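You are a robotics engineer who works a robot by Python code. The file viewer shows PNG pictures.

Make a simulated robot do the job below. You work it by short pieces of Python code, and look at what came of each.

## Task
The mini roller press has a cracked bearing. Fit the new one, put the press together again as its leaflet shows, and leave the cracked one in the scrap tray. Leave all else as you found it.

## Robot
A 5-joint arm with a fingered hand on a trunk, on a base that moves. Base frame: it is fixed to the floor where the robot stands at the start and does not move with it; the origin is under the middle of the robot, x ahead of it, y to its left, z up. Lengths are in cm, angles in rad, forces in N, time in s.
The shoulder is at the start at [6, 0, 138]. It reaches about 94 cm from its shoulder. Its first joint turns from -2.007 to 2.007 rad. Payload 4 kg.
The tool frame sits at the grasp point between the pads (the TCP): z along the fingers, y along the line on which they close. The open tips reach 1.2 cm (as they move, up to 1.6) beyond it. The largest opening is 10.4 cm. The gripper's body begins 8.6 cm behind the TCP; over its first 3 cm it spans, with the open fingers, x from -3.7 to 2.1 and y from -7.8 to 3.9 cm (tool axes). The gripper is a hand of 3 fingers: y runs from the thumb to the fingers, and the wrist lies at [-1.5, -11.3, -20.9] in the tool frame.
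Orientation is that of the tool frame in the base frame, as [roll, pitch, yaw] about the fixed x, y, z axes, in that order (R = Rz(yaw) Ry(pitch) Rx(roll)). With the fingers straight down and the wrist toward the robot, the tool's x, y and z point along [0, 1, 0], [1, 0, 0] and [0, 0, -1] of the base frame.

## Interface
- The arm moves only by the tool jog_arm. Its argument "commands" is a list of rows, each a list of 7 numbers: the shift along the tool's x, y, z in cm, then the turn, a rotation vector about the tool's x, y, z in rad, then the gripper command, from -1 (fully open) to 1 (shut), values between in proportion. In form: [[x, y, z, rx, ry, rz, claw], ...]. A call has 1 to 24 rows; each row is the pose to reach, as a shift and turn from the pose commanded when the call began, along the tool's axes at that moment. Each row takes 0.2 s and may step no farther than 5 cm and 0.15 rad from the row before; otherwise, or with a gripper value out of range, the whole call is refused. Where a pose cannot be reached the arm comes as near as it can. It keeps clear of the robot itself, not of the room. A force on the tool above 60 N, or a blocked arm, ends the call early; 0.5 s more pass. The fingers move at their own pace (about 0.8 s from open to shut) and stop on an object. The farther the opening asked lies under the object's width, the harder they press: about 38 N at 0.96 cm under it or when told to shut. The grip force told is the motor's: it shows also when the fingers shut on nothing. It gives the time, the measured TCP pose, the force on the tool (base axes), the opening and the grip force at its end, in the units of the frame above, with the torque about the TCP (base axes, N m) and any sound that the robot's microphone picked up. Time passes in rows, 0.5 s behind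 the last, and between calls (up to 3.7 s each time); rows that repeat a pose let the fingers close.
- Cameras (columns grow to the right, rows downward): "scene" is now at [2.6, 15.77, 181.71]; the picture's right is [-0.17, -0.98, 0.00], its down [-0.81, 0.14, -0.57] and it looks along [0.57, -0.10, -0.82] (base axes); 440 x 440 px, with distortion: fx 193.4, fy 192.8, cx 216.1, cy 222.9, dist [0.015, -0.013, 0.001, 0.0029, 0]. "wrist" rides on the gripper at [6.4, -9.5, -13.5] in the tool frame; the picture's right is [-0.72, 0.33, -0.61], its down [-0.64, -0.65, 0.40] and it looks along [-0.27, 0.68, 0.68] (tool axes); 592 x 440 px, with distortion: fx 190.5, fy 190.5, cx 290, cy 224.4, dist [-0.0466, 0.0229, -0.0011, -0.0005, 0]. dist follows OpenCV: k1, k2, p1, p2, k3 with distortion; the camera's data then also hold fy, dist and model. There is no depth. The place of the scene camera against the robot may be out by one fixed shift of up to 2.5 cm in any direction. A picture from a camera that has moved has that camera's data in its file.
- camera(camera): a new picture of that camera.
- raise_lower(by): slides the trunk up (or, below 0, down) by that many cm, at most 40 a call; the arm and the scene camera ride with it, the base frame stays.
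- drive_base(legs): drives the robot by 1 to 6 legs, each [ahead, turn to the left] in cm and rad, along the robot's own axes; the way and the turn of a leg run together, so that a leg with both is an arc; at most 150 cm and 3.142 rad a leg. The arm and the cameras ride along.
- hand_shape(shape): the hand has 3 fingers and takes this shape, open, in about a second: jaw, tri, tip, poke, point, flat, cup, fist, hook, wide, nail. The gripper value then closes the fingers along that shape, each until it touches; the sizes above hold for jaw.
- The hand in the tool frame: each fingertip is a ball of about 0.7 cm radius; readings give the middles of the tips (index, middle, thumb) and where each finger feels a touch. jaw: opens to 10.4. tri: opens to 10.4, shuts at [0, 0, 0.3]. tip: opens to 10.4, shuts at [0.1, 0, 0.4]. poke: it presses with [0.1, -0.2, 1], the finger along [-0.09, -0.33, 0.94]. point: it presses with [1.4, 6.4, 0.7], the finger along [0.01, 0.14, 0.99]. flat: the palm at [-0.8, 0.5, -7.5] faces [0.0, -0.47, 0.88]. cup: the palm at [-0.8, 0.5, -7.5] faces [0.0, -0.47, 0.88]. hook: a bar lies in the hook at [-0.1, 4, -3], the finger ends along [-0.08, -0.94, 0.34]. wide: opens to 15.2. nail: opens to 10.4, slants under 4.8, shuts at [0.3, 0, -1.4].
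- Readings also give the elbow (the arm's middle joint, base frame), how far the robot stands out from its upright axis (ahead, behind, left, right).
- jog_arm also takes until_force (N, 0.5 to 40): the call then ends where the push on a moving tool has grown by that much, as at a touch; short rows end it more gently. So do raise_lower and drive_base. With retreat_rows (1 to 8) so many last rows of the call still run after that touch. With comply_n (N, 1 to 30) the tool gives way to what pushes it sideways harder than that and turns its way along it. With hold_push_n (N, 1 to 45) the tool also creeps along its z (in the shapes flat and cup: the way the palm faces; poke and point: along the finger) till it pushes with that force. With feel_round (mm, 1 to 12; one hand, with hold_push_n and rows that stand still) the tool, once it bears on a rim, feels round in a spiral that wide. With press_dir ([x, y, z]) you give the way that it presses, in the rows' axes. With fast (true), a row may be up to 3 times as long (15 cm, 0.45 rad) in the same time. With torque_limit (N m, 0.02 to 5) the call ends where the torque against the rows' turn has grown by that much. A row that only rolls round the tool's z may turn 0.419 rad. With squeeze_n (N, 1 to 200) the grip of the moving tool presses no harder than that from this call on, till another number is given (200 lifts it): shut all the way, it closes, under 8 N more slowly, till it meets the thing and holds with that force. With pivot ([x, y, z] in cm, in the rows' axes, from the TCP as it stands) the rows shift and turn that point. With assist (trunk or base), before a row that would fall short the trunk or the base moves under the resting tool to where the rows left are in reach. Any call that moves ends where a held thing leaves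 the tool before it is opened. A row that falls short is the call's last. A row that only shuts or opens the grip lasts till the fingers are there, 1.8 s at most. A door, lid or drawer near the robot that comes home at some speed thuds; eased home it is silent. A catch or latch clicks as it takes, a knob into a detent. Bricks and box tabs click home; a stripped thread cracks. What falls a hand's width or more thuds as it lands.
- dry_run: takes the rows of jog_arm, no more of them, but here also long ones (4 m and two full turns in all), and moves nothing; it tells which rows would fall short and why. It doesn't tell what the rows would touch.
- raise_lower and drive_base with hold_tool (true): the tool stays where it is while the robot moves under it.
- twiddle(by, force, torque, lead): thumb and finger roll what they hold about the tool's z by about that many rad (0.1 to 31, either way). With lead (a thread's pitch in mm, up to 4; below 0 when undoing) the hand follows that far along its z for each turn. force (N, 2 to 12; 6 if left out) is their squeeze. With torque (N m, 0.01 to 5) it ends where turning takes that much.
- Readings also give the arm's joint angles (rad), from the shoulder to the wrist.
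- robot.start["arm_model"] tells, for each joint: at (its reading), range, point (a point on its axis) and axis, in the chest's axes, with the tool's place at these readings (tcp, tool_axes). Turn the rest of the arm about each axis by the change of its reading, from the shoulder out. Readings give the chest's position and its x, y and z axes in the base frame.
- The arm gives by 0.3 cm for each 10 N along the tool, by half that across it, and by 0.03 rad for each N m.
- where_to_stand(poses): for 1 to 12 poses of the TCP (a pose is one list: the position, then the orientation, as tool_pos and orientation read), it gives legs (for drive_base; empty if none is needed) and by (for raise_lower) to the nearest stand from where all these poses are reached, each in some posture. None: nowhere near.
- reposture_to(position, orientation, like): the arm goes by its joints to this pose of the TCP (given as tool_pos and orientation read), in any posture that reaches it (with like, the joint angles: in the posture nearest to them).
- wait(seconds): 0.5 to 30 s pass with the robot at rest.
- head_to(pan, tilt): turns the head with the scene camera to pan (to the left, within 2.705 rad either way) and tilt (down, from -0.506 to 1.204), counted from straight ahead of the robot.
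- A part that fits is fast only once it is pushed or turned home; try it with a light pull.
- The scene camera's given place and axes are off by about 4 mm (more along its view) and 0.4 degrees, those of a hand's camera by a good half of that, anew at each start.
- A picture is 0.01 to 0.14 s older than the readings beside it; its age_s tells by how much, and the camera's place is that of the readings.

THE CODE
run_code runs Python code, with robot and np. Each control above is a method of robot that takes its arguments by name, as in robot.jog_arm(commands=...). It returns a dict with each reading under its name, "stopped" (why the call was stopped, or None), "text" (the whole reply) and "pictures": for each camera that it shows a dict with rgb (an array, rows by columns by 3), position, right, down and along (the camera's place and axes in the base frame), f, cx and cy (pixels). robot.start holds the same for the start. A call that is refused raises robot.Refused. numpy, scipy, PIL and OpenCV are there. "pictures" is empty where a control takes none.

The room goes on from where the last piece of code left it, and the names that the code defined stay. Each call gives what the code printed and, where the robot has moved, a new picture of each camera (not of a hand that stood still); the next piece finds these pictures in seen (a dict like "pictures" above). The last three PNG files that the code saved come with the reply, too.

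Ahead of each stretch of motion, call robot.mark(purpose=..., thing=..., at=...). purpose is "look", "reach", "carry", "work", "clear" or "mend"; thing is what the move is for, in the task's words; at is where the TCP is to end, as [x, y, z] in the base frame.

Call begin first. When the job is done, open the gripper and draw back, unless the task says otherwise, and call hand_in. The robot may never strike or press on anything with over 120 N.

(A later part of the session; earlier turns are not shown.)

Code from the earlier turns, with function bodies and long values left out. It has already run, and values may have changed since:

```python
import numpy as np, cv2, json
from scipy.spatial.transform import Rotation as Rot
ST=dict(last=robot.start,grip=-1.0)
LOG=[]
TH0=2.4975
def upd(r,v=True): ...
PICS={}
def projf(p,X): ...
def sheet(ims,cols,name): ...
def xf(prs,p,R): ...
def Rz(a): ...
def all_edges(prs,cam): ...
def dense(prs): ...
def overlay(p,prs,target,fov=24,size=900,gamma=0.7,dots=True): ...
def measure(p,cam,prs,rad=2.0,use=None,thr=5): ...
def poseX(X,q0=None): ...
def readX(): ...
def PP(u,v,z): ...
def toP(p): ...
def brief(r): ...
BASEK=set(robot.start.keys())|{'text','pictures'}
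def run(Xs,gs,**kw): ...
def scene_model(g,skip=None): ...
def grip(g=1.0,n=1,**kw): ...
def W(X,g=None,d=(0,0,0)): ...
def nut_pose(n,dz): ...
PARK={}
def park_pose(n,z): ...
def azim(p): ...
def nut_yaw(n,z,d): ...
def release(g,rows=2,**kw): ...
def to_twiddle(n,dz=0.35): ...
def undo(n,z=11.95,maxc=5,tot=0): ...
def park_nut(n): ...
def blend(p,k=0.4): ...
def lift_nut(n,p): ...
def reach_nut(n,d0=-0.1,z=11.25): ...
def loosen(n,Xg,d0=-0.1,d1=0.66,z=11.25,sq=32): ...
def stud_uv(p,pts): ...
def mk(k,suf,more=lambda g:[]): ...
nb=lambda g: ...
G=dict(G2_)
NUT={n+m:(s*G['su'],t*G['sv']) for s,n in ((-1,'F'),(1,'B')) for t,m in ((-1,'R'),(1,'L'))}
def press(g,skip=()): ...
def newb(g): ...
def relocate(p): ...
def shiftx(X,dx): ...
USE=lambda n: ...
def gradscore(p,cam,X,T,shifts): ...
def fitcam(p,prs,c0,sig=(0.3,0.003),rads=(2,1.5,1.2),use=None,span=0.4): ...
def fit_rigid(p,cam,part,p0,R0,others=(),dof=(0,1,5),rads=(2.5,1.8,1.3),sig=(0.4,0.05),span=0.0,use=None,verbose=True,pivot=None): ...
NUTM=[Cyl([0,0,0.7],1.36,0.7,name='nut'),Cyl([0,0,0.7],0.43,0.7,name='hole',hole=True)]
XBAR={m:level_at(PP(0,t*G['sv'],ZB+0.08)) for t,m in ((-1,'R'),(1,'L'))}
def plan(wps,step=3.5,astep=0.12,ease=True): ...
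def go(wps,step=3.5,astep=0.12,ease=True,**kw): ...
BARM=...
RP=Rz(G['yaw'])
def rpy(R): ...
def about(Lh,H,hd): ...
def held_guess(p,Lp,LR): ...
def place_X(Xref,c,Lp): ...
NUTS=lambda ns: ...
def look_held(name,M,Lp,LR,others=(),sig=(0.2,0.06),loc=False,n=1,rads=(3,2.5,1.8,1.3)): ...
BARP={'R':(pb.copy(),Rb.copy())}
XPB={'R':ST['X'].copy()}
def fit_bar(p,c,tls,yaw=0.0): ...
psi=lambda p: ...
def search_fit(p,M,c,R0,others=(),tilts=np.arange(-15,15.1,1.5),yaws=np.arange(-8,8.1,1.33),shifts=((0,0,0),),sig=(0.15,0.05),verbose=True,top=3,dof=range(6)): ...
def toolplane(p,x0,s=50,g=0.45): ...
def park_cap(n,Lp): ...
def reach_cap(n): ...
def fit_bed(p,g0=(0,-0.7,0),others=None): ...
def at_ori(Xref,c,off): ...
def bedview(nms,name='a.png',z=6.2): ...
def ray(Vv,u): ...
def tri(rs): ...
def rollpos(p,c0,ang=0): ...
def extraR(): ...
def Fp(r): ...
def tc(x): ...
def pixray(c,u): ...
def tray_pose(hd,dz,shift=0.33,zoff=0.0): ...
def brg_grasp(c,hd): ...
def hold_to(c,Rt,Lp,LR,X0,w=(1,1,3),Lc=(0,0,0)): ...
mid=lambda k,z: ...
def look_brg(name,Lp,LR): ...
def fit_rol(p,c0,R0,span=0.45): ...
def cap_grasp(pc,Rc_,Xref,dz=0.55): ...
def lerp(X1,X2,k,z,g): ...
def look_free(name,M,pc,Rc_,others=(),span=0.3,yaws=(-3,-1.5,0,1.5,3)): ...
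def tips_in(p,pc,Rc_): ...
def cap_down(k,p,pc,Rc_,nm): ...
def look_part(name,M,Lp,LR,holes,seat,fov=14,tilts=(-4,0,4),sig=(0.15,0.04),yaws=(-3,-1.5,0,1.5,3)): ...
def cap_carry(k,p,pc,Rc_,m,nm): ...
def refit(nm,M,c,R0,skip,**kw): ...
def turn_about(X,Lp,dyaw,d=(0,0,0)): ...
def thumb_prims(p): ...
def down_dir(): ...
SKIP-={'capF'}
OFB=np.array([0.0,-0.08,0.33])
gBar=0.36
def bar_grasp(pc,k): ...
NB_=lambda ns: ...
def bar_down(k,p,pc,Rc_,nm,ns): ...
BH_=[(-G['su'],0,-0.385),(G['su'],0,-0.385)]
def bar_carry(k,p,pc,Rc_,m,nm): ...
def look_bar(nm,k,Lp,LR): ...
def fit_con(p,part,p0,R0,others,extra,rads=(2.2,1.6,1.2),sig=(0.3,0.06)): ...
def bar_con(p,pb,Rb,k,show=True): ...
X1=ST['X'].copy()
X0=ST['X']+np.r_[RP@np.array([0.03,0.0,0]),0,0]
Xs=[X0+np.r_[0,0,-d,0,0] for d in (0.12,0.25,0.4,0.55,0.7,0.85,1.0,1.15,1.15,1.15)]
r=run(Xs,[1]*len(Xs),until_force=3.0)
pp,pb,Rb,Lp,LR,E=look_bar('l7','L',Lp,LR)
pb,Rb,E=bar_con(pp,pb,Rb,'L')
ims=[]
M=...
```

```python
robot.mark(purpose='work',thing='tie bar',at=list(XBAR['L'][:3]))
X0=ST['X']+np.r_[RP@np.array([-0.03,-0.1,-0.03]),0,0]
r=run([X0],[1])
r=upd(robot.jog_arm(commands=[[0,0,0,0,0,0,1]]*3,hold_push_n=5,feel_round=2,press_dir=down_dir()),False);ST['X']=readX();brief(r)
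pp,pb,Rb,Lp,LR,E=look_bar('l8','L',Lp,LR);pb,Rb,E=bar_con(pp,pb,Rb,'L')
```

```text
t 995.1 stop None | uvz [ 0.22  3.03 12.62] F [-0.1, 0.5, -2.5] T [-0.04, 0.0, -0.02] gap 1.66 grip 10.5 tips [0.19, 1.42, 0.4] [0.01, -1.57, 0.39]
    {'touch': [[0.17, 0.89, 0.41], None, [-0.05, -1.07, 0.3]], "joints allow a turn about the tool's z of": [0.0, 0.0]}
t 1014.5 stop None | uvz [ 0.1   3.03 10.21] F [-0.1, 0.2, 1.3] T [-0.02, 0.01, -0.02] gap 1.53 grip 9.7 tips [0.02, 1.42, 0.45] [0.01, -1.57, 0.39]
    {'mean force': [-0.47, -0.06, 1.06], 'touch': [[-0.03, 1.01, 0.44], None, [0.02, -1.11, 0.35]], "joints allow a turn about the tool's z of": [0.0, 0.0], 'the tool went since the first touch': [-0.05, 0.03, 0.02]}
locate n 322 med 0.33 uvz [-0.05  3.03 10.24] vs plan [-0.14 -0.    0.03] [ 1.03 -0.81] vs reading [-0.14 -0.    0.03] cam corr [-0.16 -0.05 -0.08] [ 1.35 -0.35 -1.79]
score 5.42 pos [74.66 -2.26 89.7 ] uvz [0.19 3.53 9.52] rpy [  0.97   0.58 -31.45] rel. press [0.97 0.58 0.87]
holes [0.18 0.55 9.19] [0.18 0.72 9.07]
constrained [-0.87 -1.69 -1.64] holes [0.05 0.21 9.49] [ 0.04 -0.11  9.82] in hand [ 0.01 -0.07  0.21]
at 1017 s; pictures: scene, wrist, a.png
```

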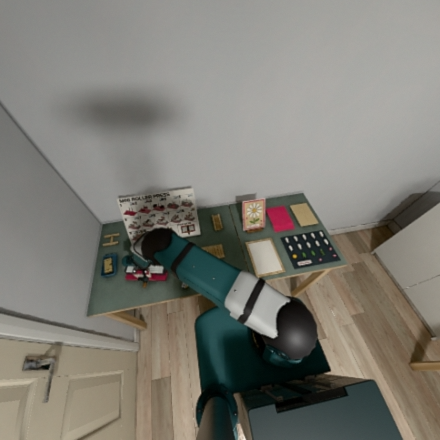

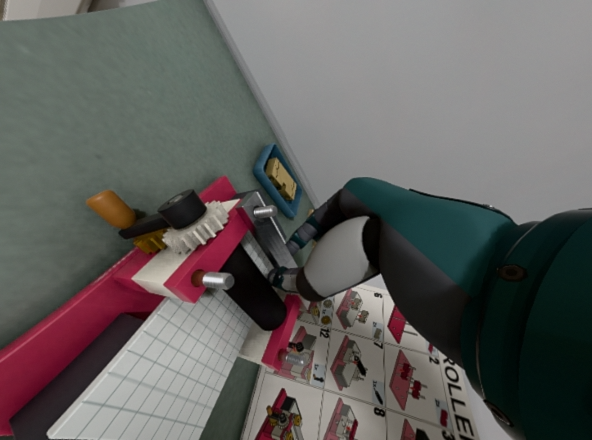

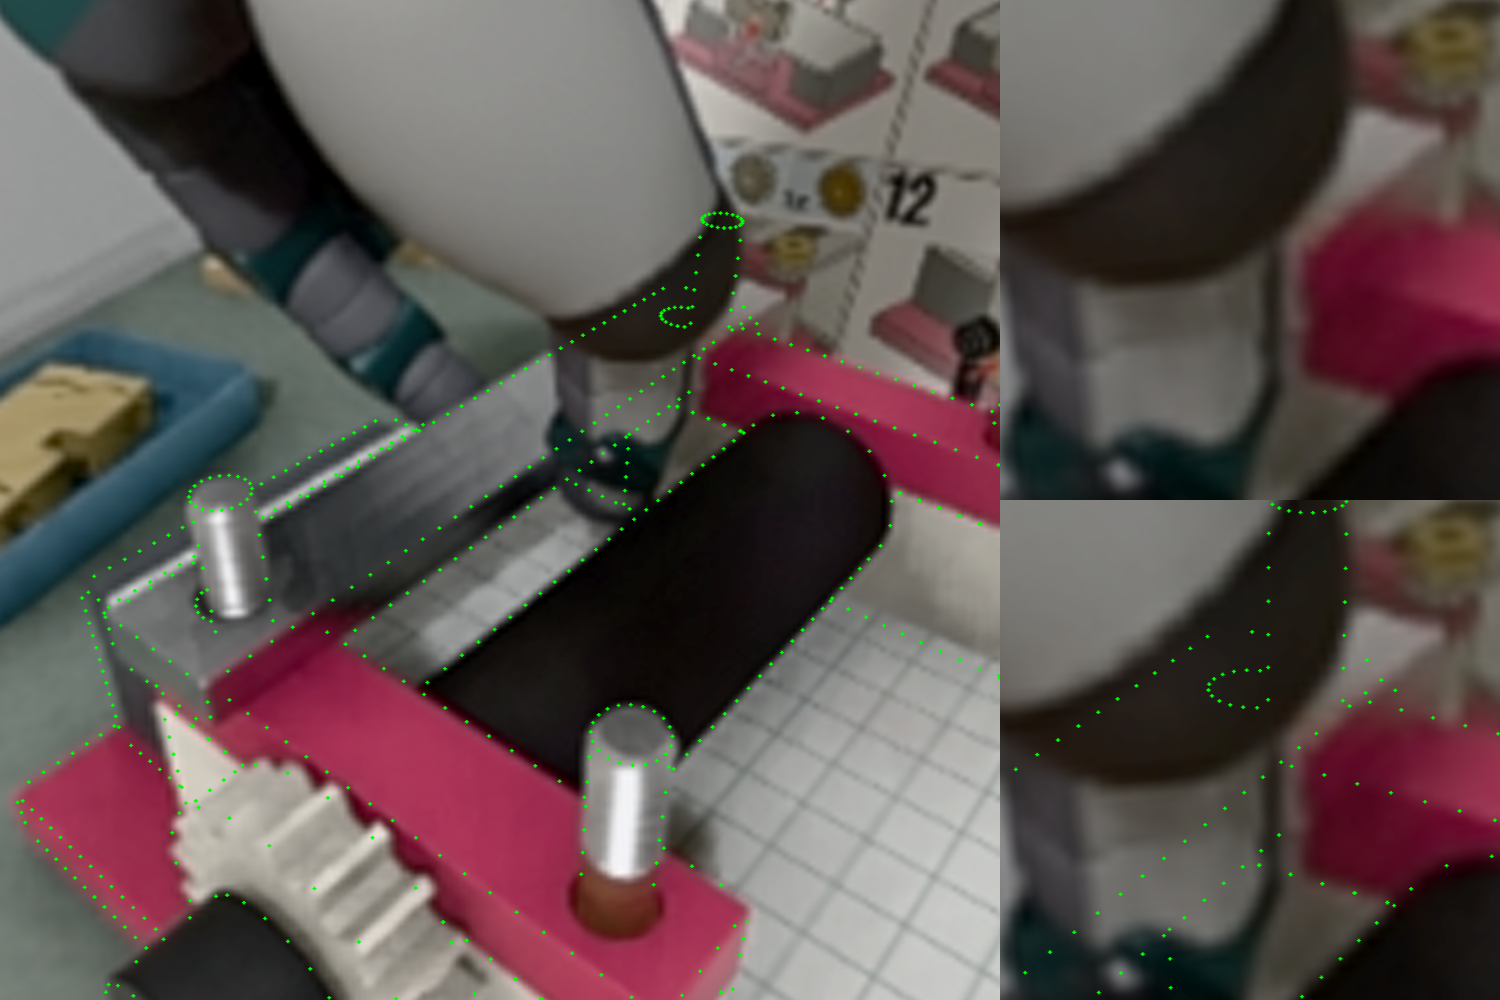

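```python
blend(pp,0.5);SKIP-={'barL'}
X1=ST['X'].copy()
robot.mark(purpose='clear',thing='tie bar',at=list(X1[:3]+[0,0,5]))
r=run([X1+np.r_[0,0,d,0,0] for d in (0.04,0.08,0.2)],[0.48]*3)
XC=bar_grasp(BARP['R'][0]+[0,0,0.1],'R');print(XC,XPB['R'])
robot.mark(purpose='reach',thing='tie bar',at=list(XC[:3]))
r=go([W(X1,0.48,(0,0,2.0)),lerp(X1,XC,0.05,94.0,gBar),lerp(X1,XC,0.3,94.5,gBar),lerp(X1,XC,0.7,91,gBar),lerp(X1,XC,0.94,86.6,gBar),W(XC,gBar,(0,0,2.0))],step=2.8)
p,pc,Rc_=look_free('m0',BARM,BARP['R'][0]+[0,0,0.1],BARP['R'][1],others=NUTS(['FL','BL','FR','BR']))
```

```text
t 1019.2 stop None | uvz [ 0.13  3.08 10.57] F [0.8, 2.7, 2.7] T [-0.01, 0.05, 0.02] gap 2.54 grip 0.0 tips [0.05, 1.85, 0.36] [0.01, -2.06, 0.24]
    {'touch': [None, None, [0.46, -2.39, 1.27]], "joints allow a turn about the tool's z of": [0.0, 0.0]}
[ 57.48 -22.05  82.08   2.35  -0.73] [ 57.28 -21.97  82.12   2.35  -0.73]
t 1022.9 stop None | uvz [ -3.79 -22.44   3.83] F [0.0, -0.6, 0.0] T [0.0, 0.05, -0.05] gap 3.44 grip 0.0 tips [0.02, 2.41, 0.39] [0.12, -2.53, 0.36]
    {"joints allow a turn about the tool's z of": [0.0, 0.0]}
score 6.02 pos [ 57.56 -22.25  81.81] uvz [ -3.57 -22.51   1.64] rpy [  0.39  -0.32 -44.3 ] rel. press [  0.39  -0.32 -11.98]
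reading - plan [-0.06  0.02  0.04]
at 1023 s; pictures: scene, wrist, a.png
```

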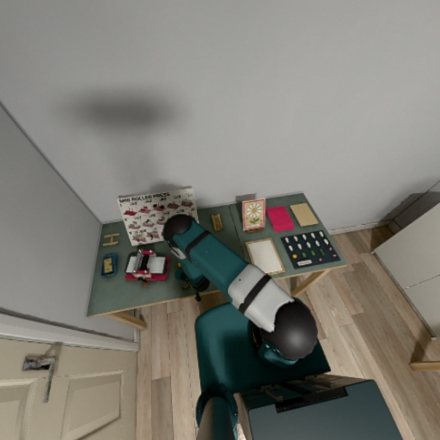

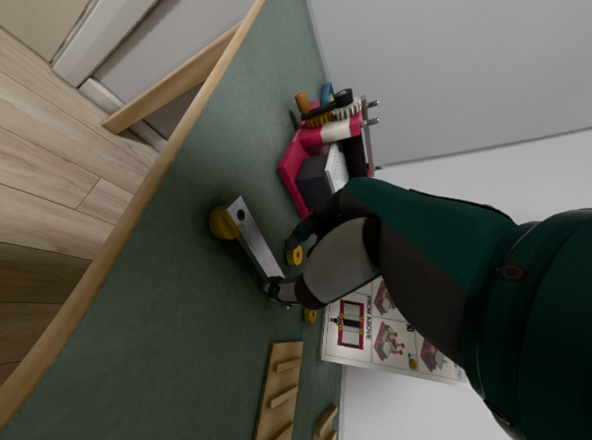

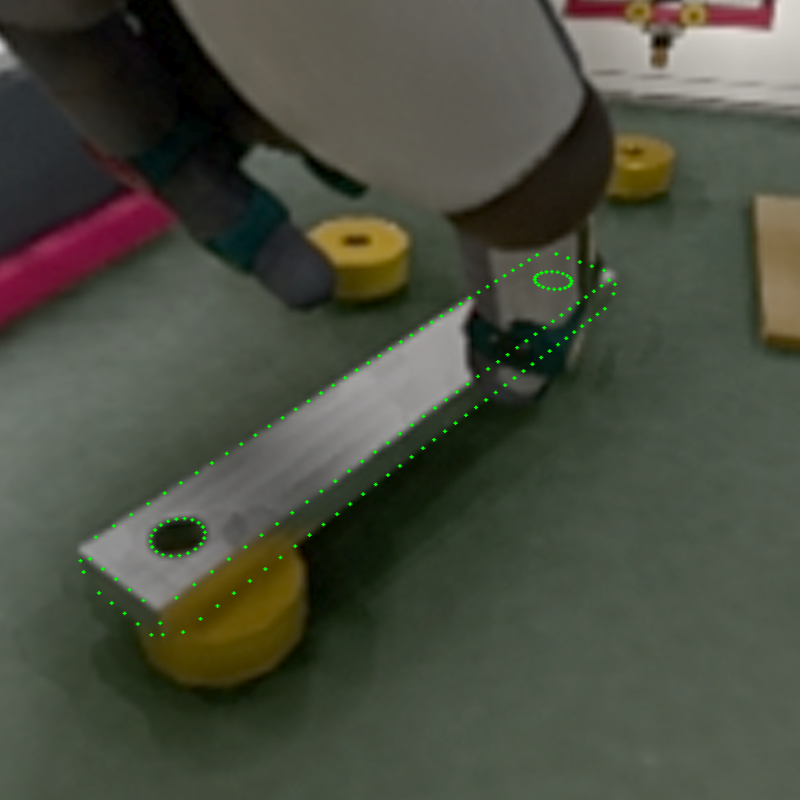

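```python
def on_ray(p,c,z): o=np.array(p['cam']['position']);return o+(c-o)*(z-o[2])/(c[2]-o[2])
pc2=on_ray(p,pc,81.95);print(pc2)
p,pc,Rc_,m=bar_down('R',p,pc2,Rc_,'m1',['FL','BL','FR','BR'])
pc=on_ray(p,pc,81.93);m=tips_in(p,pc,Rz(np.arctan2(Rc_[1,0],Rc_[0,0])))
```

```text
[ 57.37 -22.24  81.95]
t 1024.1 stop None | uvz [ -3.78 -22.37   2.05] F [0.0, -0.2, -0.3] T [-0.01, 0.0, 0.02] gap 3.44 grip 0.0 tips [0.02, 2.41, 0.39] [0.12, -2.53, 0.36]
    {"joints allow a turn about the tool's z of": [0.0, 0.0]}
score 5.59 pos [ 57.72 -22.26  81.83] uvz [ -3.44 -22.43   1.65] rpy [  1.03  -0.6  -44.54] rel. press [  1.03  -0.6  -12.22]
reading - plan [0.09 0.02 0.03]
tips [-0.29  2.36  0.08] [-0.16 -2.58  0.14]
tips [-0.16  2.46  0.02] [-0.03 -2.48 -0.  ]
at 1024 s; pictures: scene, wrist, a.png
```

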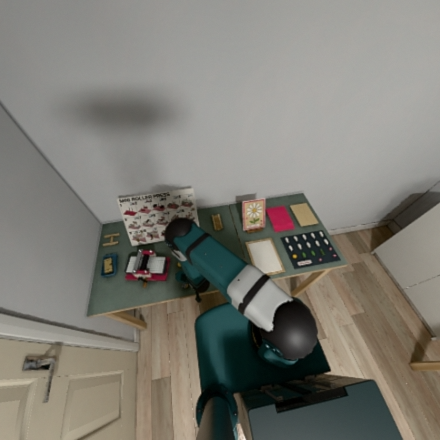

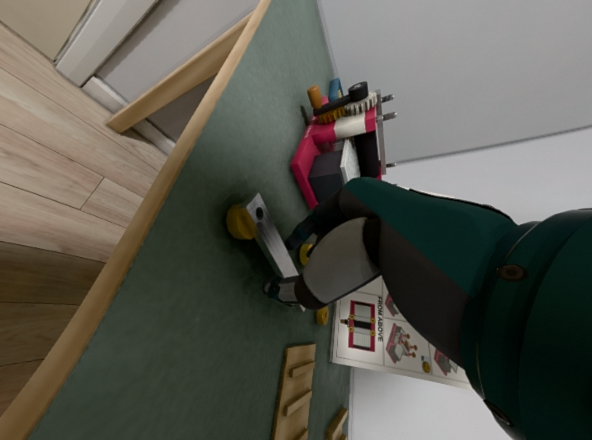

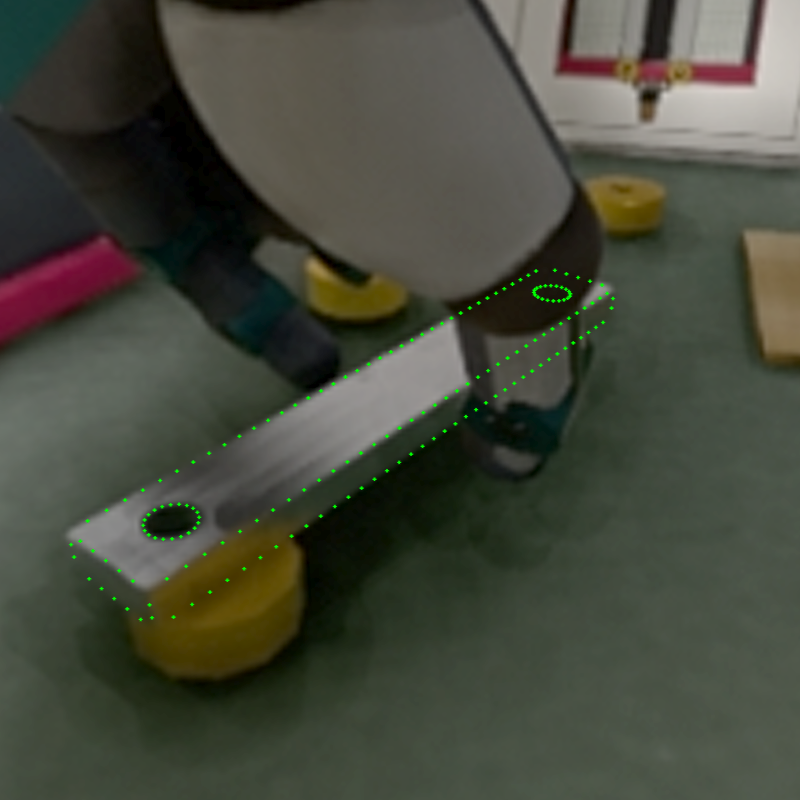

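```python
k='R';sv=-G['sv']
X0=ST['X']+np.r_[-Rc_@(m-[0,0,0.08]),0,0]
run([X0,X0],[gBar,gBar]);r=grip(1.0,1,squeeze_n=7);r=grip(1.0,1,squeeze_n=10);print(r['fingertips'])
robot.mark(purpose='carry',thing='tie bar',at=list(XBAR[k][:3]))
R=poseX(X0)[1];Lp=R.T@np.array([0,0,-0.06])+OFB
XH=place_X(XBAR[k],PP(0.08,sv,12.6+0.385),Lp);print(toP(XH[:3]))
r=go([W(X0,1,(0,0,1.8)),lerp(X0,XH,0.1,88,1),lerp(X0,XH,0.4,94,1),lerp(X0,XH,0.75,95.3,1),lerp(X0,XH,0.95,94.5,1),W(XH,1)],step=2.4)
r=grip(1,1)
LR=poseX(XBAR[k])[1].T@RP
pp,pb,Rb,Lp,LR,E=look_bar('m2','R',Lp,LR);pb2,Rb2,E2=bar_con(pp,pb,Rb,'R')
```

```text
t 1024.8 stop None | uvz [ -3.75 -22.43   2.05] F [0.2, 0.4, 0.2] T [0.01, -0.03, 0.01] gap 3.44 grip 0.1 tips [0.02, 2.41, 0.39] [0.12, -2.53, 0.36]
    {"joints allow a turn about the tool's z of": [0.0, 0.0]}
t 1026.3 stop None | uvz [ -3.74 -22.43   2.03] F [-0.1, -0.5, -0.2] T [0.03, 0.01, -0.02] gap 1.73 grip 7.1 tips [0.04, 1.46, 0.4] [0.0, -1.65, 0.18]
    {'mean force': [-0.08, 0.0, 0.08], 'touch': [[-0.03, 0.96, 0.4], None, [0.01, -1.12, 0.29]], "joints allow a turn about the tool's z of": [0.0, 0.0]}
t 1026.9 stop None | uvz [ -3.74 -22.43   2.03] F [0.0, 0.0, 0.1] T [-0.02, -0.01, 0.03] gap 1.69 grip 9.9 tips [-0.06, 1.25, 0.34] [-0.06, -1.68, 0.3]
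    {'mean force': [0.27, -0.05, 0.03], 'touch': [[0.06, 0.91, 0.41], None, [0.0, -1.13, 0.32]], "joints allow a turn about the tool's z of": [0.0, 0.0]}
[[-0.06, 1.25, 0.34], [-0.88, -0.46, -5.68], [-0.06, -1.68, 0.3]]
[-0.08 -2.82 13.34]
t 1030.2 stop None | uvz [ 0.   -2.74 13.28] F [0.2, -0.1, -1.6] T [0.02, -0.03, -0.01] gap 1.68 grip 10.1 tips [0.08, 1.38, 0.38] [-0.01, -1.6, 0.34]
    {'touch': [[0.1, 0.87, 0.38], None, [0.04, -1.18, 0.25]], "joints allow a turn about the tool's z of": [0.0, 0.0]}
t 1030.4 stop None | uvz [-0.03 -2.74 13.28] F [-0.2, 0.5, -1.9] T [0.02, 0.02, -0.02] gap 1.68 grip 9.9 tips [0.08, 1.38, 0.38] [-0.01, -1.6, 0.34]
    {'mean force': [0.52, 0.17, -1.08], 'touch': [[0.09, 0.9, 0.44], None, [-0.04, -1.11, 0.33]], "joints allow a turn about the tool's z of": [0.0, 0.0]}
locate n 386 med 0.30 uvz [-0.08 -2.68 13.21] vs plan [-0.03  0.11 -0.1 ] [-2.65  2.93] vs reading [-0.05  0.06 -0.07] cam corr [-0.06 -0.05 -0.05] [ 2.25  1.44 -0.44]
score 5.53 pos [71.24 -7.53 92.9 ] uvz [ 0.11 -2.76 12.72] rpy [ -0.75  -0.47 -34.47] rel. press [-0.75 -0.47 -2.15]
holes [ 0.12  0.34 12.29] [ 0.11 -0.08 12.38]
constrained [-1.1  -0.41 -2.05] holes [ 0.1   0.3  12.32] [ 0.09 -0.1  12.4 ] in hand [ 0.07 -0.11  0.49]
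at 1030 s; pictures: scene, wrist, a.png
```

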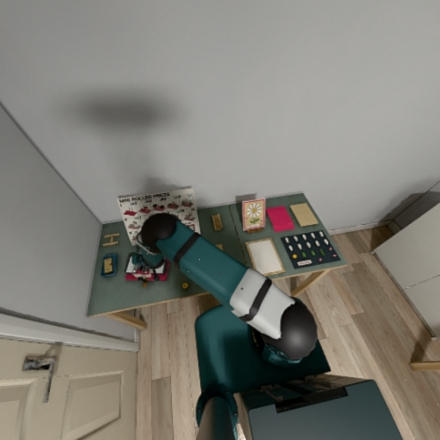

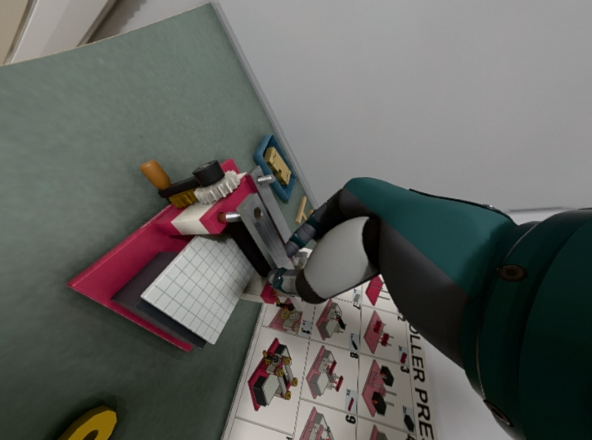

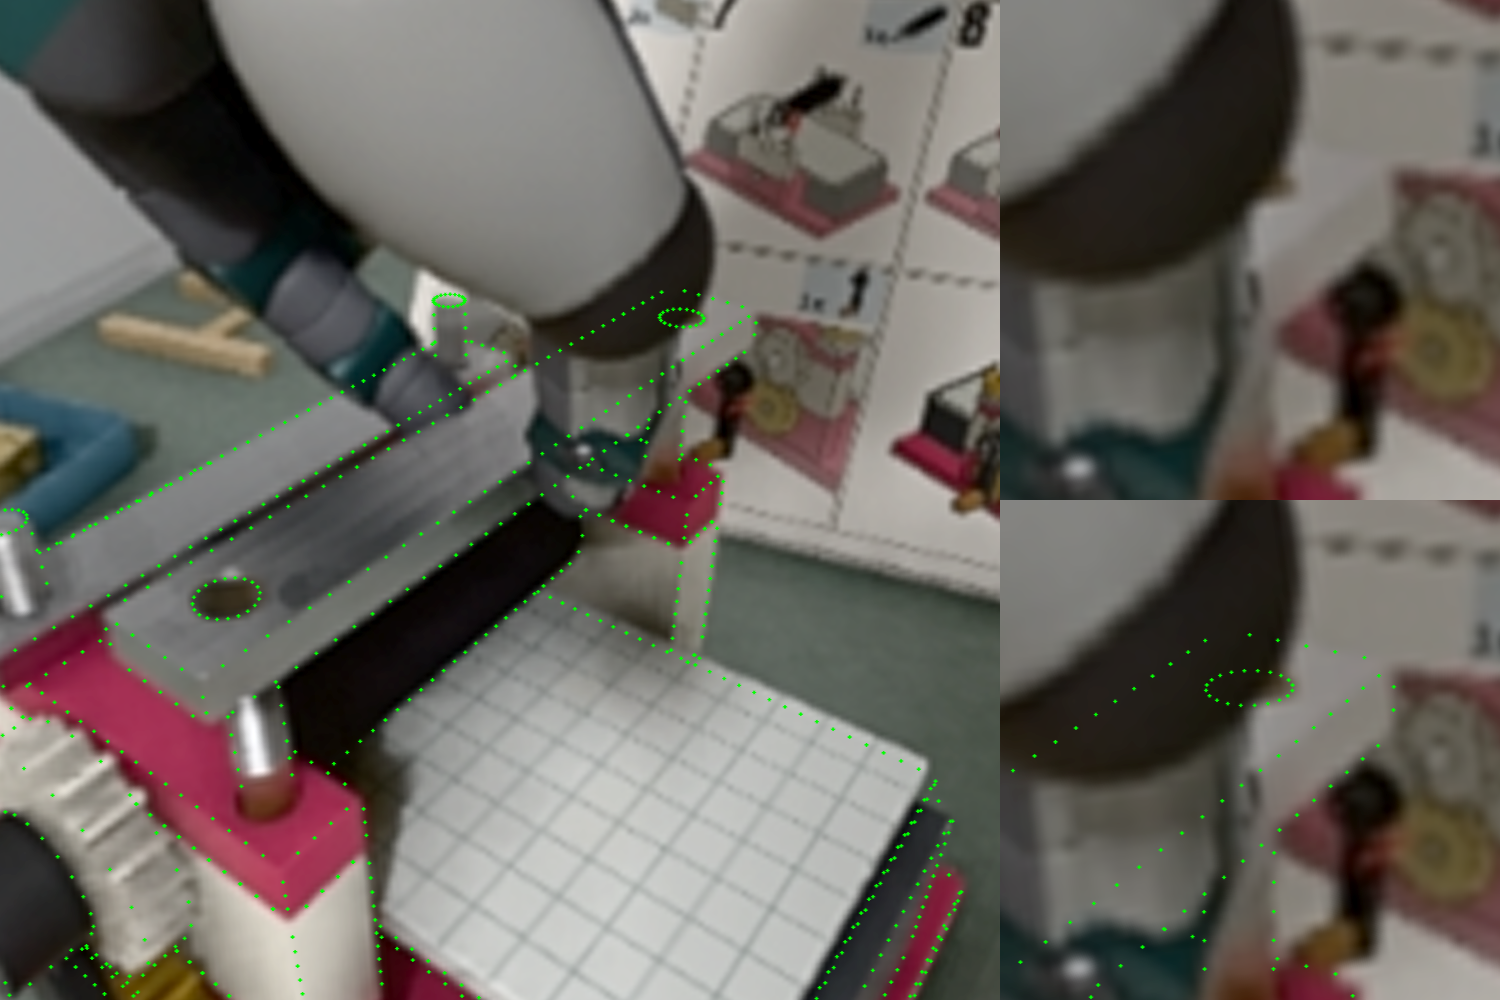

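```python
X0=turn_about(ST['X'],Lp,np.radians(0.4),(-0.07,-0.08,-0.1))
r=run([X0,X0],[1,1])
def push_down(F=5,n=4,**kw):
    r=upd(robot.jog_arm(commands=[[0,0,0,0,0,0,ST['grip']]]*n,hold_push_n=F,press_dir=down_dir(),**kw),False);ST['X']=readX();brief(r);print(Fp(r));return r
r=push_down(5,4)
pp,pb,Rb,Lp,LR,E=look_bar('m3','R',Lp,LR);pb2,Rb2,E2=bar_con(pp,pb,Rb,'R')
```

```text
t 1030.9 stop None | uvz [-0.07 -2.87 13.19] F [0.1, -0.3, -1.6] T [0.02, -0.03, -0.01] gap 1.68 grip 9.9 tips [0.08, 1.38, 0.38] [-0.01, -1.6, 0.34]
    {'touch': [[0.11, 0.91, 0.4], None, [-0.03, -1.11, 0.3]], "joints allow a turn about the tool's z of": [0.0, 0.0]}
t 1032.0 stop None | uvz [ 0.01 -2.83 12.46] F [-0.7, -0.6, -1.5] T [0.01, -0.01, 0.01] gap 1.68 grip 9.6 tips [0.08, 1.38, 0.38] [-0.01, -1.6, 0.34]
    {'mean force': [0.07, 0.08, -1.67], 'touch': [[0.08, 0.86, 0.39], None, [-0.03, -1.05, 0.33]], "joints allow a turn about the tool's z of": [0.0, 0.0]}
[ 0.02  0.11 -1.67]
locate n 361 med 0.31 uvz [-0.13 -2.75 12.39] vs plan [-0.14  0.09 -0.07] [-0.58  1.57] vs reading [-0.14  0.09 -0.07] cam corr [-0.15 -0.06  0.01] [ 3.28  2.67 -0.99]
score 5.57 pos [71.08 -7.59 92.15] uvz [ 0.01 -2.89 11.97] rpy [ -1.86  -1.06 -33.06] rel. press [-1.86 -1.06 -0.74]
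holes [ 0.02  0.06 11.48] [ 0.02 -0.08 11.69]
constrained [-1.66 -1.16 -0.9 ] holes [ 0.06  0.12 11.43] [ 0.05 -0.06 11.65] in hand [ 0.07 -0.11  0.5 ]
at 1034 s; pictures: scene, wrist, a.png
```

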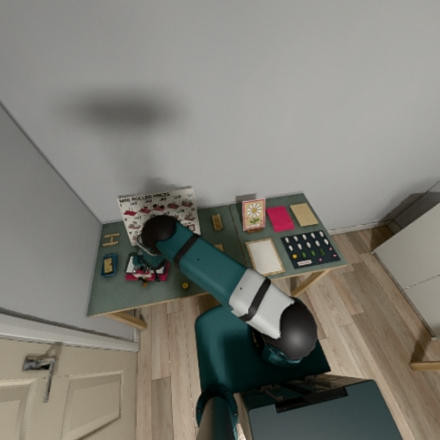

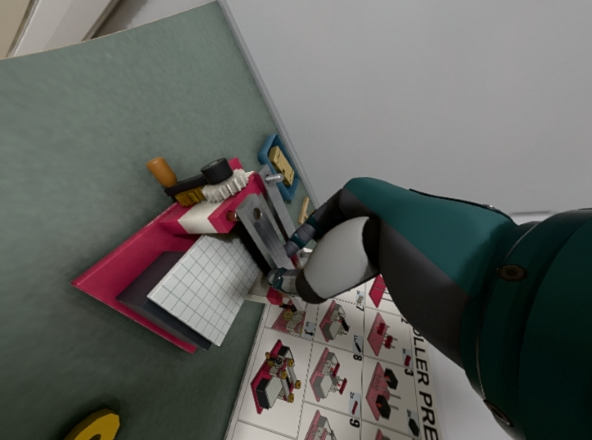

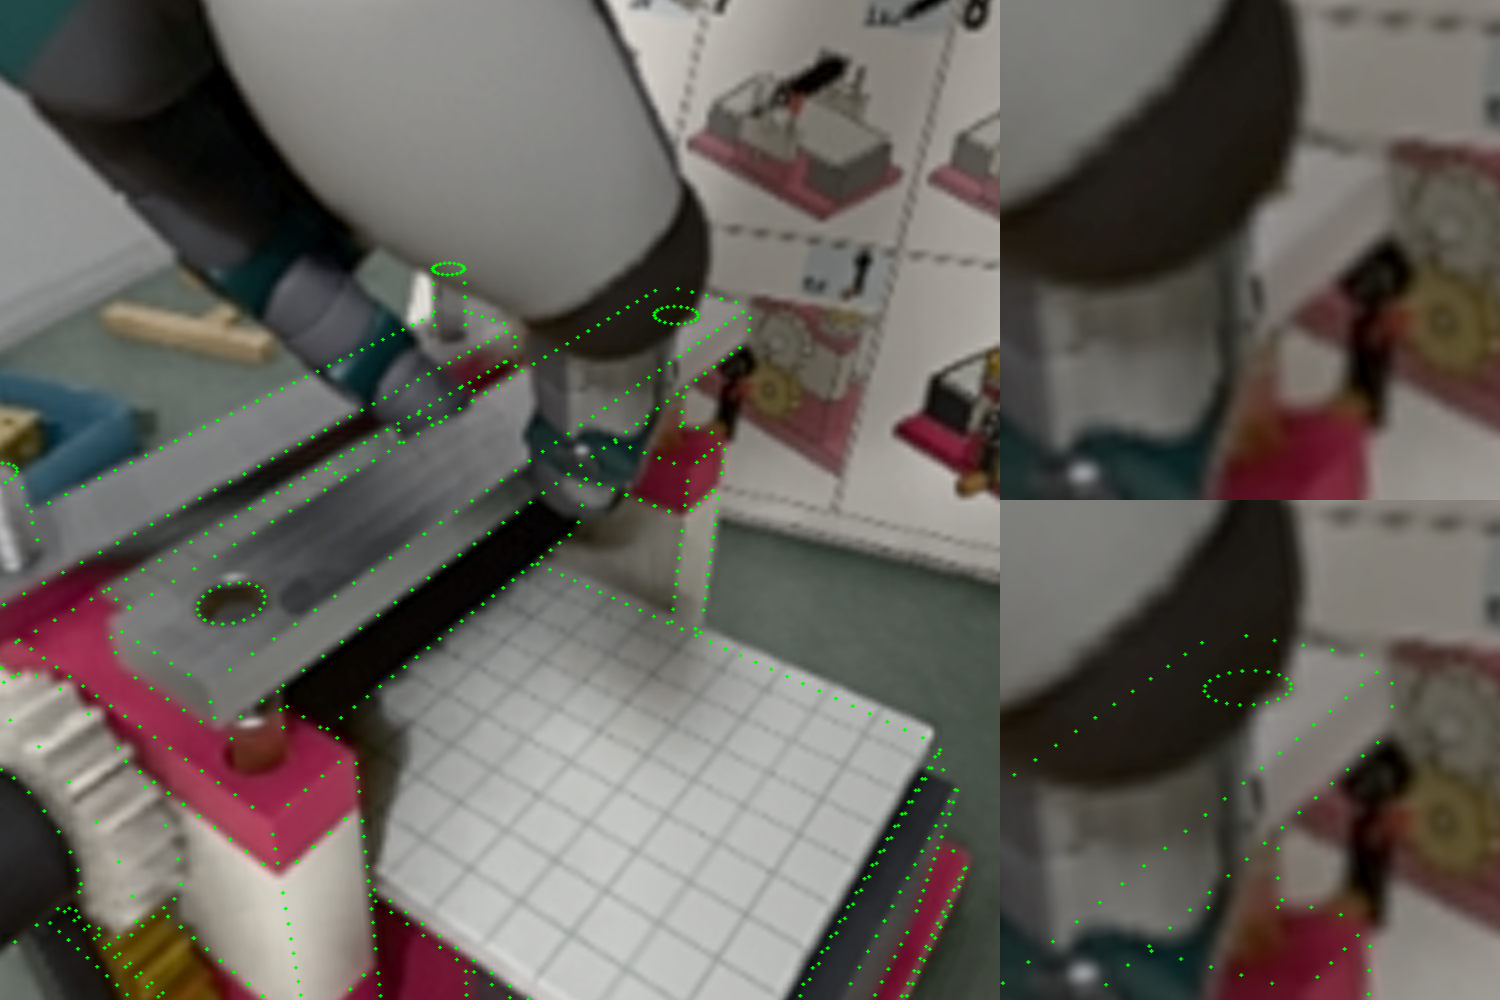

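```python
r=push_down(5,13)
pp,pb,Rb,Lp,LR,E=look_bar('m4','R',Lp,LR);pb2,Rb2,E2=bar_con(pp,pb,Rb,'R')
```

```text
t 1041.4 stop None | uvz [ 0.06 -2.92 10.45] F [-0.2, 0.2, 3.2] T [0.0, -0.01, -0.03] gap 1.69 grip 10.2 tips [-0.01, 1.34, 0.38] [-0.02, -1.69, 0.27]
    {'mean force': [0.25, 0.23, -0.83], 'touch': [[0.04, 0.91, 0.45], None, [0.01, -1.1, 0.31]], "joints allow a turn about the tool's z of": [0.0, 0.0]}
[ 0.09  0.33 -0.83]
locate n 350 med 0.33 uvz [-0.14 -2.78 10.4 ] vs plan [-0.19  0.14 -0.05] [-1.23  3.13] vs reading [-0.19  0.14 -0.05] cam corr [-0.06 -0.1  -0.03] [2.26 3.8  0.74]
score 5.42 pos [71.01 -7.64 90.29] uvz [-0.02 -2.97 10.11] rpy [ -1.42   0.63 -32.02] rel. press [-1.42  0.63  0.31]
holes [-0.03 -0.11  9.78] [-0.03 -0.05  9.66]
constrained [-1.28  0.6   0.24] holes [-0.02 -0.09  9.76] [-0.02 -0.04  9.65] in hand [ 0.04 -0.18  0.33]
at 1044 s; pictures: scene, wrist, a.png
```

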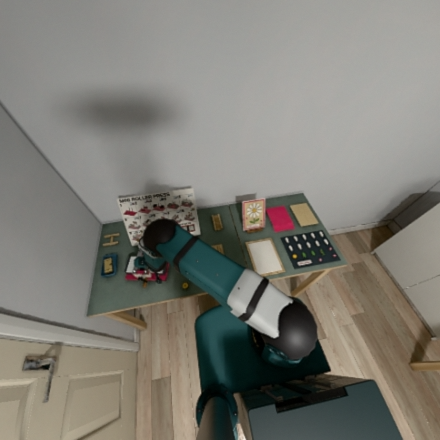

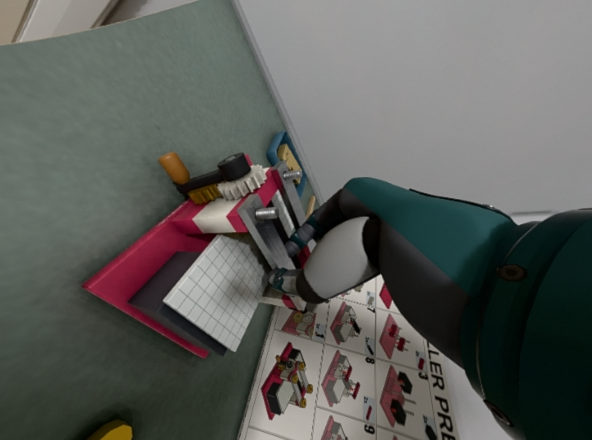

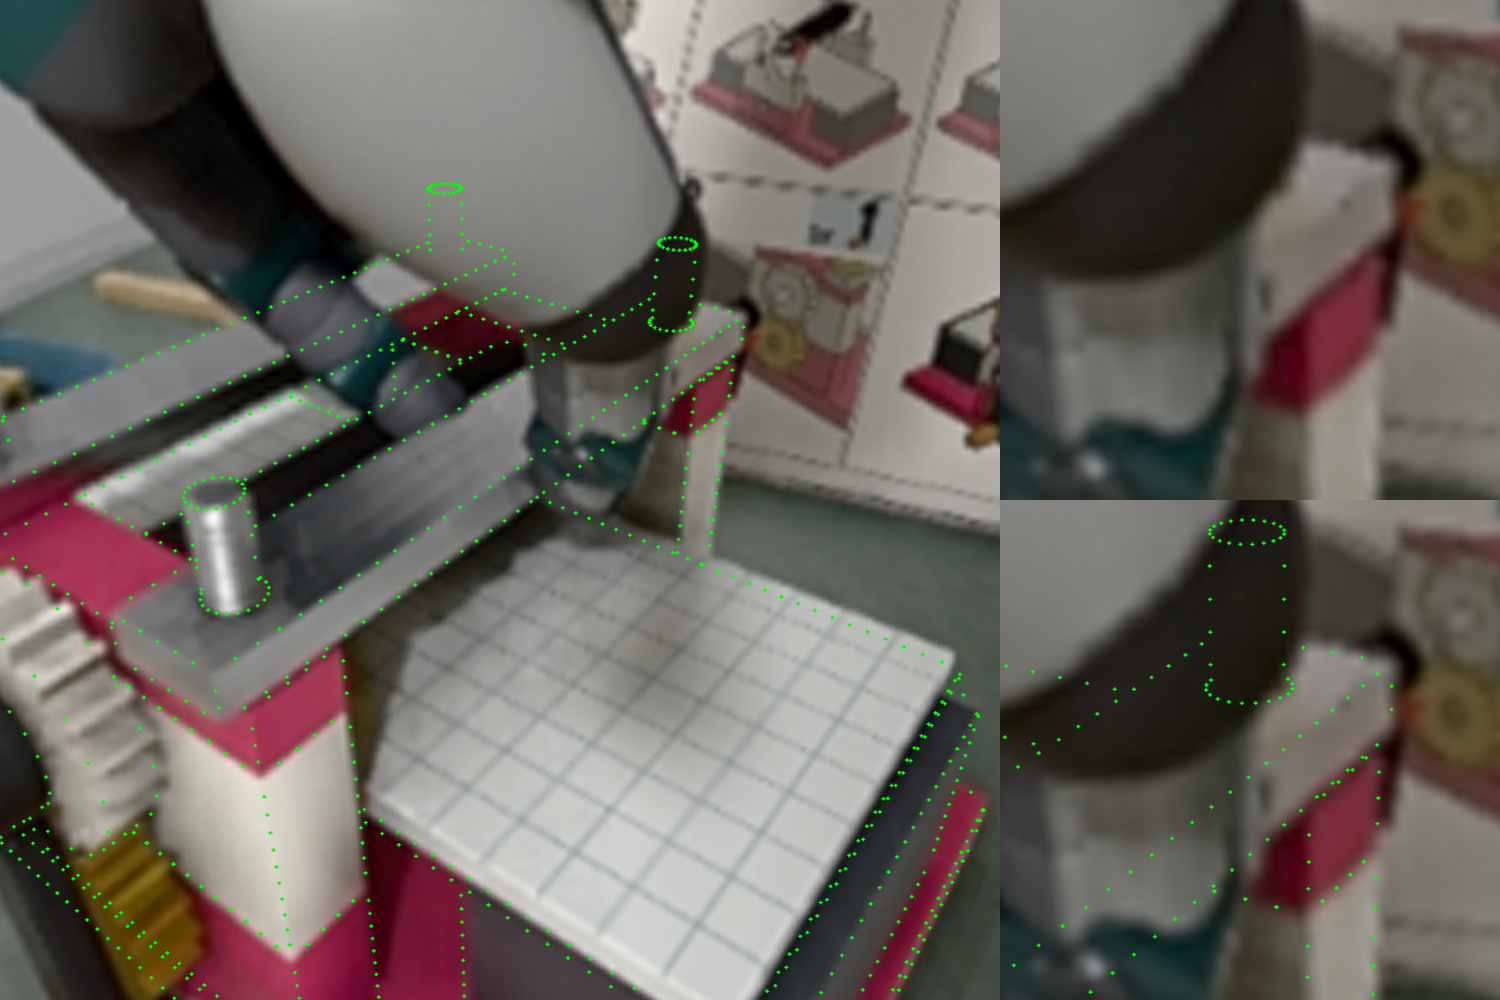

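```python
for r_ in LOG:
    if r_['clock']<650:
        ex={k:v for k,v in r_.items() if k not in BASEK and k not in('touch','mean force',"joints allow a turn about the tool's z of")}
        print(r_['clock'],(r_['stopped'] or '')[:150],toP(r_['tool_pos']).round(2),'F',r_.get('mean force',r_['contact_force']),'Tz',r_['wrist_torque'][2],'gap',r_['finger_gap'],r_['finger_force'],{k[:25]:str(v)[:110] for k,v in ex.items() if not k.startswith('stopped')})
print(NUTM,PARK,NUT,TH0)
```

```text
ce on the tool changed by as much as was asked; the commanded pose now lies on the row's line, as far along as the tool got [-5.97 -2.99 10.89] F [0.3, -0.8, 1.6] Tz 0.0 gap 3.21 0.0 {}
79.3  [-6.08 -2.82 10.73] F [0.79, 1.44, 1.92] Tz 0.06 gap 1.37 36.1 {}
81.7  [-5.83 -3.01 11.02] F [5.87, 4.68, -27.08] Tz 0.09 gap 1.3 36.2 {}
84.0  [-5.95 -3.04 11.04] F [0.0, 0.6, 0.1] Tz 0.01 gap 3.82 0.0 {}
86.1  [-5.84 -2.82 11.6 ] F [0.7, -0.4, 0.6] Tz 0.03 gap 3.82 0.1 {}
86.7  [-5.96 -3.08 11.44] F [0.2, -0.1, 0.0] Tz 0.0 gap 3.82 0.1 {}
88.4  [-5.98 -3.11 11.42] F [-0.2, -0.17, -0.06] Tz 0.01 gap 2.13 28.0 {}
92.6  [-5.91 -3.11 11.44] F [1.64, -5.87, 0.31] Tz -0.05 gap 2.05 27.8 {}
99.8  [-5.74 -2.99 11.34] F [-0.89, 0.53, 1.3] Tz -0.3 gap 2.01 27.7 {}
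104.1  [-6.1  -3.04 10.9 ] F [0.15, 0.72, -1.09] Tz -0.01 gap 1.89 28.1 {}
108.3  [-5.88 -2.9  10.79] F [0.31, -1.9, -0.13] Tz -0.02 gap 3.17 0.1 {}
110.1  [-6.04 -3.35 11.3 ] F [-0.2, -0.3, 0.4] Tz -0.01 gap 3.23 0.1 {}
111.6  [-5.99 -3.33 11.31] F [0.64, 0.08, -0.17] Tz -0.01 gap 1.87 29.7 {}
119.0  [-6.06 -2.99 10.82] F [-0.1, -0.7, 1.7] Tz -0.01 gap 3.33 0.0 {}
121.9  [-5.97 -2.89 10.86] F [1.11, 0.1, 2.48] Tz 0.02 gap 1.62 30.2 {}
124.0  [-5.67 -3.19 11.54] F [7.09, 1.19, -31.4] Tz -0.02 gap 1.34 29.5 {}
128.4  [-5.86 -2.88 11.01] F [0.18, 0.56, -0.03] Tz -0.02 gap 3.55 0.0 {}
130.4  [-5.77 -3.03 11.22] F [-0.8, -0.4, 0.4] Tz 0.0 gap 3.71 0.1 {}
147.4  [-5.72 -3.12 11.29] F [0.71, 0.91, -0.1] Tz -0.03 gap 3.18 0.0 {'fingers rolled': '-3.019', 'strokes': '7'}
150.5 the wrist has no room to roll [-5.69 -2.93 11.46] F [1.09, 0.79, 0.42] Tz 0.0 gap 2.26 6.2 {'fingers rolled': '0.0', 'strokes': '0'}
178.6  [-5.71 -2.94 11.44] F [0.1, 0.1, 0.6] Tz -0.02 gap 2.84 0.1 {'fingers rolled': '-5.184', 'strokes': '11'}
179.2  [-5.67 -3.15 11.93] F [-0.2, 0.9, -0.3] Tz -0.03 gap 3.11 0.0 {}
203.7 it turns too hard, or the strokes slip, at about 0.04 N m [-5.66 -3.17 11.92] F [1.06, 0.68, 0.01] Tz -0.01 gap 2.86 0.1 {'fingers rolled': '-5.445', 'strokes': '11'}
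228.1  [-5.66 -3.17 11.92] F [1.08, 0.31, -0.1] Tz 0.01 gap 3.2 0.0 {'fingers rolled': '-5.463', 'strokes': '11'}
229.5  [-6.88 -5.16 14.29] F [0.9, 0.4, 0.7] Tz 0.0 gap 6.29 0.1 {}
230.5  [-7.27 -5.39 14.16] F [2.9, 1.2, 1.0] Tz -0.03 gap 6.52 0.0 {}
235.8  [-6.73 -5.03 13.96] F [11.5, 1.2, 2.8] Tz -0.17 gap 5.95 0.0 {}
238.8  [-6.24 -3.3  11.86] F [-0.4, -0.5, -0.3] Tz 0.0 gap 3.45 0.0 {}
260.0  [-6.23 -3.29 11.88] F [0.77, -0.01, 0.11] Tz 0.03 gap 3.31 0.1 {'fingers rolled': '-5.498', 'strokes': '9'}
280.5  [-6.24 -3.3  11.87] F [0.86, 0.95, 0.11] Tz -0.02 gap 3.16 0.1 {'fingers rolled': '-5.463', 'strokes': '9'}
281.4  [-5.81 -2.94 12.07] F [0.0, -0.3, 1.3] Tz -0.03 gap 3.44 0.0 {}
282.7  [-5.79 -2.92 12.07] F [0.62, 0.4, 0.05] Tz -0.01 gap 2.17 5.8 {}
284.6  [-5.85 -3.06 13.8 ] F [-0.3, 0.5, -0.5] Tz 0.01 gap 2.23 4.9 {}
287.1  [ -9.02 -21.7    2.01] F [0.2, 0.2, -0.2] Tz 0.01 gap 2.37 3.2 {}
288.9 stopped in row 6: the force on the tool changed by as much as was asked; the commanded pose now lies on the row's line, as far along as the tool got [ -8.88 -21.69   1.02] F [0.5, 0.4, 0.3] Tz 0.07 gap 2.29 2.6 {}
290.8  [ -8.85 -21.68   1.  ] F [0.06, -0.2, 0.79] Tz 0.01 gap 3.87 0.1 {}
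293.8  [-5.92  2.75 13.58] F [0.4, 0.0, -0.3] Tz 0.0 gap 3.8 0.0 {}
294.8  [-5.91  2.62 11.63] F [0.1, -0.7, 0.3] Tz 0.02 gap 3.8 0.2 {}
296.3  [-5.9   2.67 11.6 ] F [1.06, 0.48, 0.18] Tz -0.01 gap 1.9 18.7 {}
302.1  [-6.01  2.8  11.58] F [0.79, 0.08, 4.75] Tz -0.27 gap 1.77 24.3 {}
308.9  [-6.46  2.83 11.41] F [-0.95, -0.93, 2.03] Tz -0.04 gap 1.63 28.3 {}
316.8  [-6.09  2.82 11.79] F [-0.3, -0.2, 0.4] Tz -0.06 gap 3.95 0.1 {}
343.7  [-6.04  2.81 11.81] F [-0.43, -0.24, 0.08] Tz 0.0 gap 3.28 0.1 {'fingers rolled': '-6.912', 'strokes': '12'}
370.4  [-6.06  2.81 11.81] F [-1.1, -0.59, 0.08] Tz 0.0 gap 3.37 0.1 {'fingers rolled': '-6.929', 'strokes': '12'}
396.7  [-6.06  2.81 11.81] F [-0.16, -0.28, 0.34] Tz 0.01 gap 3.01 0.1 {'fingers rolled': '-6.981', 'strokes': '12'}
397.4  [-6.13  2.79 12.24] F [0.3, 0.0, -0.3] Tz 0.01 gap 3.4 0.0 {}
398.7  [-6.11  2.81 12.09] F [0.53, 0.34, -0.17] Tz 0.01 gap 2.34 6.3 {}
400.5  [-6.01  2.68 13.71] F [0.4, 0.7, 0.0] Tz 0.01 gap 2.34 6.1 {}
403.5  [  3.02 -17.68   1.65] F [0.7, 0.5, -1.1] Tz 0.02 gap 2.34 5.4 {}
405.1 stopped in row 4: the force on the tool changed by as much as was asked; the commanded pose now lies on the row's line, as far along as the tool got [  2.92 -17.65   1.  ] F [-0.5, -0.6, 0.1] Tz 0.01 gap 2.34 6.1 {}
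406.6  [  2.91 -17.65   0.99] F [-0.21, -0.26, 0.75] Tz -0.01 gap 3.64 0.0 {}
409.3  [ 5.15 -2.45 13.66] F [-0.4, -0.1, 0.2] Tz -0.01 gap 3.92 0.2 {}
410.4  [ 5.63 -2.57 11.41] F [-0.1, 0.3, -0.3] Tz 0.0 gap 3.92 0.0 {}
411.9  [ 5.75 -2.72 11.38] F [0.08, -1.36, 0.0] Tz -0.03 gap 2.01 27.7 {}
418.1  [ 5.24 -2.57 11.35] F [-0.54, -1.83, 0.86] Tz -0.32 gap 1.95 28.0 {}
424.0  [ 5.23 -2.42 11.51] F [0.31, -3.88, 0.92] Tz 0.04 gap 1.7 32.9 {}
435.7  [ 5.31 -2.43 11.61] F [0.7, 0.1, -0.6] Tz -0.01 gap 3.83 0.1 {}
463.0  [ 5.56 -2.42 11.76] F [-0.4, 0.07, 0.19] Tz 0.02 gap 3.02 0.0 {'fingers rolled': '-6.929', 'strokes': '12'}
489.4  [ 5.57 -2.42 11.76] F [-0.02, -0.47, -0.22] Tz 0.03 gap 2.95 0.1 {'fingers rolled': '-6.912', 'strokes': '12'}
515.8  [ 5.56 -2.42 11.76] F [-0.42, -0.59, 0.11] Tz 0.0 gap 2.95 0.0 {'fingers rolled': '-6.981', 'strokes': '12'}
516.4  [ 5.4  -2.64 12.19] F [0.0, 0.2, 0.4] Tz -0.04 gap 3.07 0.0 {}
517.7  [ 5.42 -2.58 12.17] F [0.97, 0.48, 0.11] Tz 0.0 gap 1.91 6.1 {}
519.2  [ 5.54 -2.63 13.75] F [-0.3, 0.4, -0.2] Tz 0.01 gap 1.97 6.0 {}
522.3  [  1.61 -23.16   1.73] F [0.4, -0.9, -1.3] Tz 0.01 gap 1.97 6.2 {}
523.8 stopped in row 5: the force on the tool changed by as much as was asked; the commanded pose now lies on the row's line, as far along as the tool got [  1.75 -22.95   1.19] F [-0.6, 0.4, 0.6] Tz 0.02 gap 2.01 6.1 {}
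525.0  [  1.73 -22.95   1.19] F [-0.02, -0.23, 0.55] Tz 0.02 gap 4.01 0.0 {}
528.3  [ 5.02  3.09 13.41] F [0.4, 0.4, 0.0] Tz -0.01 gap 3.95 0.2 {}
529.3  [ 4.98  3.31 11.64] F [0.3, 0.6, -0.6] Tz 0.0 gap 3.95 0.1 {}
530.6  [ 4.98  3.42 11.66] F [0.24, 0.25, 0.31] Tz 0.05 gap 2.21 21.8 {}
536.2 stopped in row 10: the held thing left the tool; the commanded pose is now the measured one [ 5.12  4.04 11.53] F [3.7, 6.1, -2.4] Tz 0.05 gap 0.45 32.0 {}
540.7  [ 5.22  3.17 13.89] F [-0.4, 1.2, 0.0] Tz 0.0 gap 3.72 0.0 {}
542.0  [ 5.61  2.94 11.56] F [-0.4, -0.2, 0.3] Tz 0.0 gap 3.72 0.0 {}
543.8  [ 5.67  2.98 11.54] F [-0.89, 0.09, -0.18] Tz 0.08 gap 2.18 25.5 {}
549.1  [ 5.67  2.74 11.55] F [-0.85, -2.0, 3.33] Tz -0.22 gap 2.18 25.9 {}
555.8  [ 5.49  2.89 11.51] F [2.18, 0.11, 2.38] Tz 0.03 gap 2.06 28.0 {}
565.9  [ 5.52  2.82 11.77] F [0.2, -0.3, 0.0] Tz -0.03 gap 3.96 0.1 {}
592.9  [ 5.56  2.85 11.8 ] F [0.1, 0.15, -0.08] Tz -0.03 gap 3.43 0.1 {'fingers rolled': '-6.929', 'strokes': '12'}
619.5  [ 5.56  2.85 11.8 ] F [0.62, 0.23, 0.0] Tz -0.01 gap 3.38 0.1 {'fingers rolled': '-6.912', 'strokes': '12'}
646.2  [ 5.56  2.86 11.8 ] F [0.12, -0.5, 0.15] Tz 0.04 gap 2.95 0.1 {'fingers rolled': '-6.964', 'strokes': '12'}
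646.8  [ 5.82  2.78 12.28] F [-0.4, 0.0, -0.7] Tz 0.0 gap 3.24 0.1 {}
648.8  [ 5.86  2.8  12.24] F [0.26, 0.37, 0.15] Tz 0.0 gap 2.27 6.2 {}
[{'t': 'c', 'c': array([0. , 0. , 0.7]), 'r': 1.36, 'hl': 0.7, 'R': array([[1., 0., 0.],
       [0., 1., 0.],
       [0., 0., 1.]]), 'name': 'nut', 'hole': False}, {'t': 'c', 'c': array([0. , 0. , 0.7]), 'r': 0.43, 'hl': 0.7, 'R': array([[1., 0., 0.],
       [0., 1., 0.],
       [0., 0., 1.]]), 'name': 'hole', 'hole': True}] {'FR': array([ 53.51, -18.66]), 'BR': array([ 61.49, -25.34]), 'FL': array([ 65.63, -21.54]), 'BL': array([ 72.37, -29.46])} {'FR': (np.float64(-5.585341963930466), np.float64(-2.89632478925353)), 'FL': (np.float64(-5.585341963930466), np.float64(2.89632478925353)), 'BR': (np.float64(5.585341963930466), np.float64(-2.89632478925353)), 'BL': (np.float64(5.585341963930466), np.float64(2.89632478925353))} 2.4975
at 1044 s; pictures: none, as the robot has not moved
```

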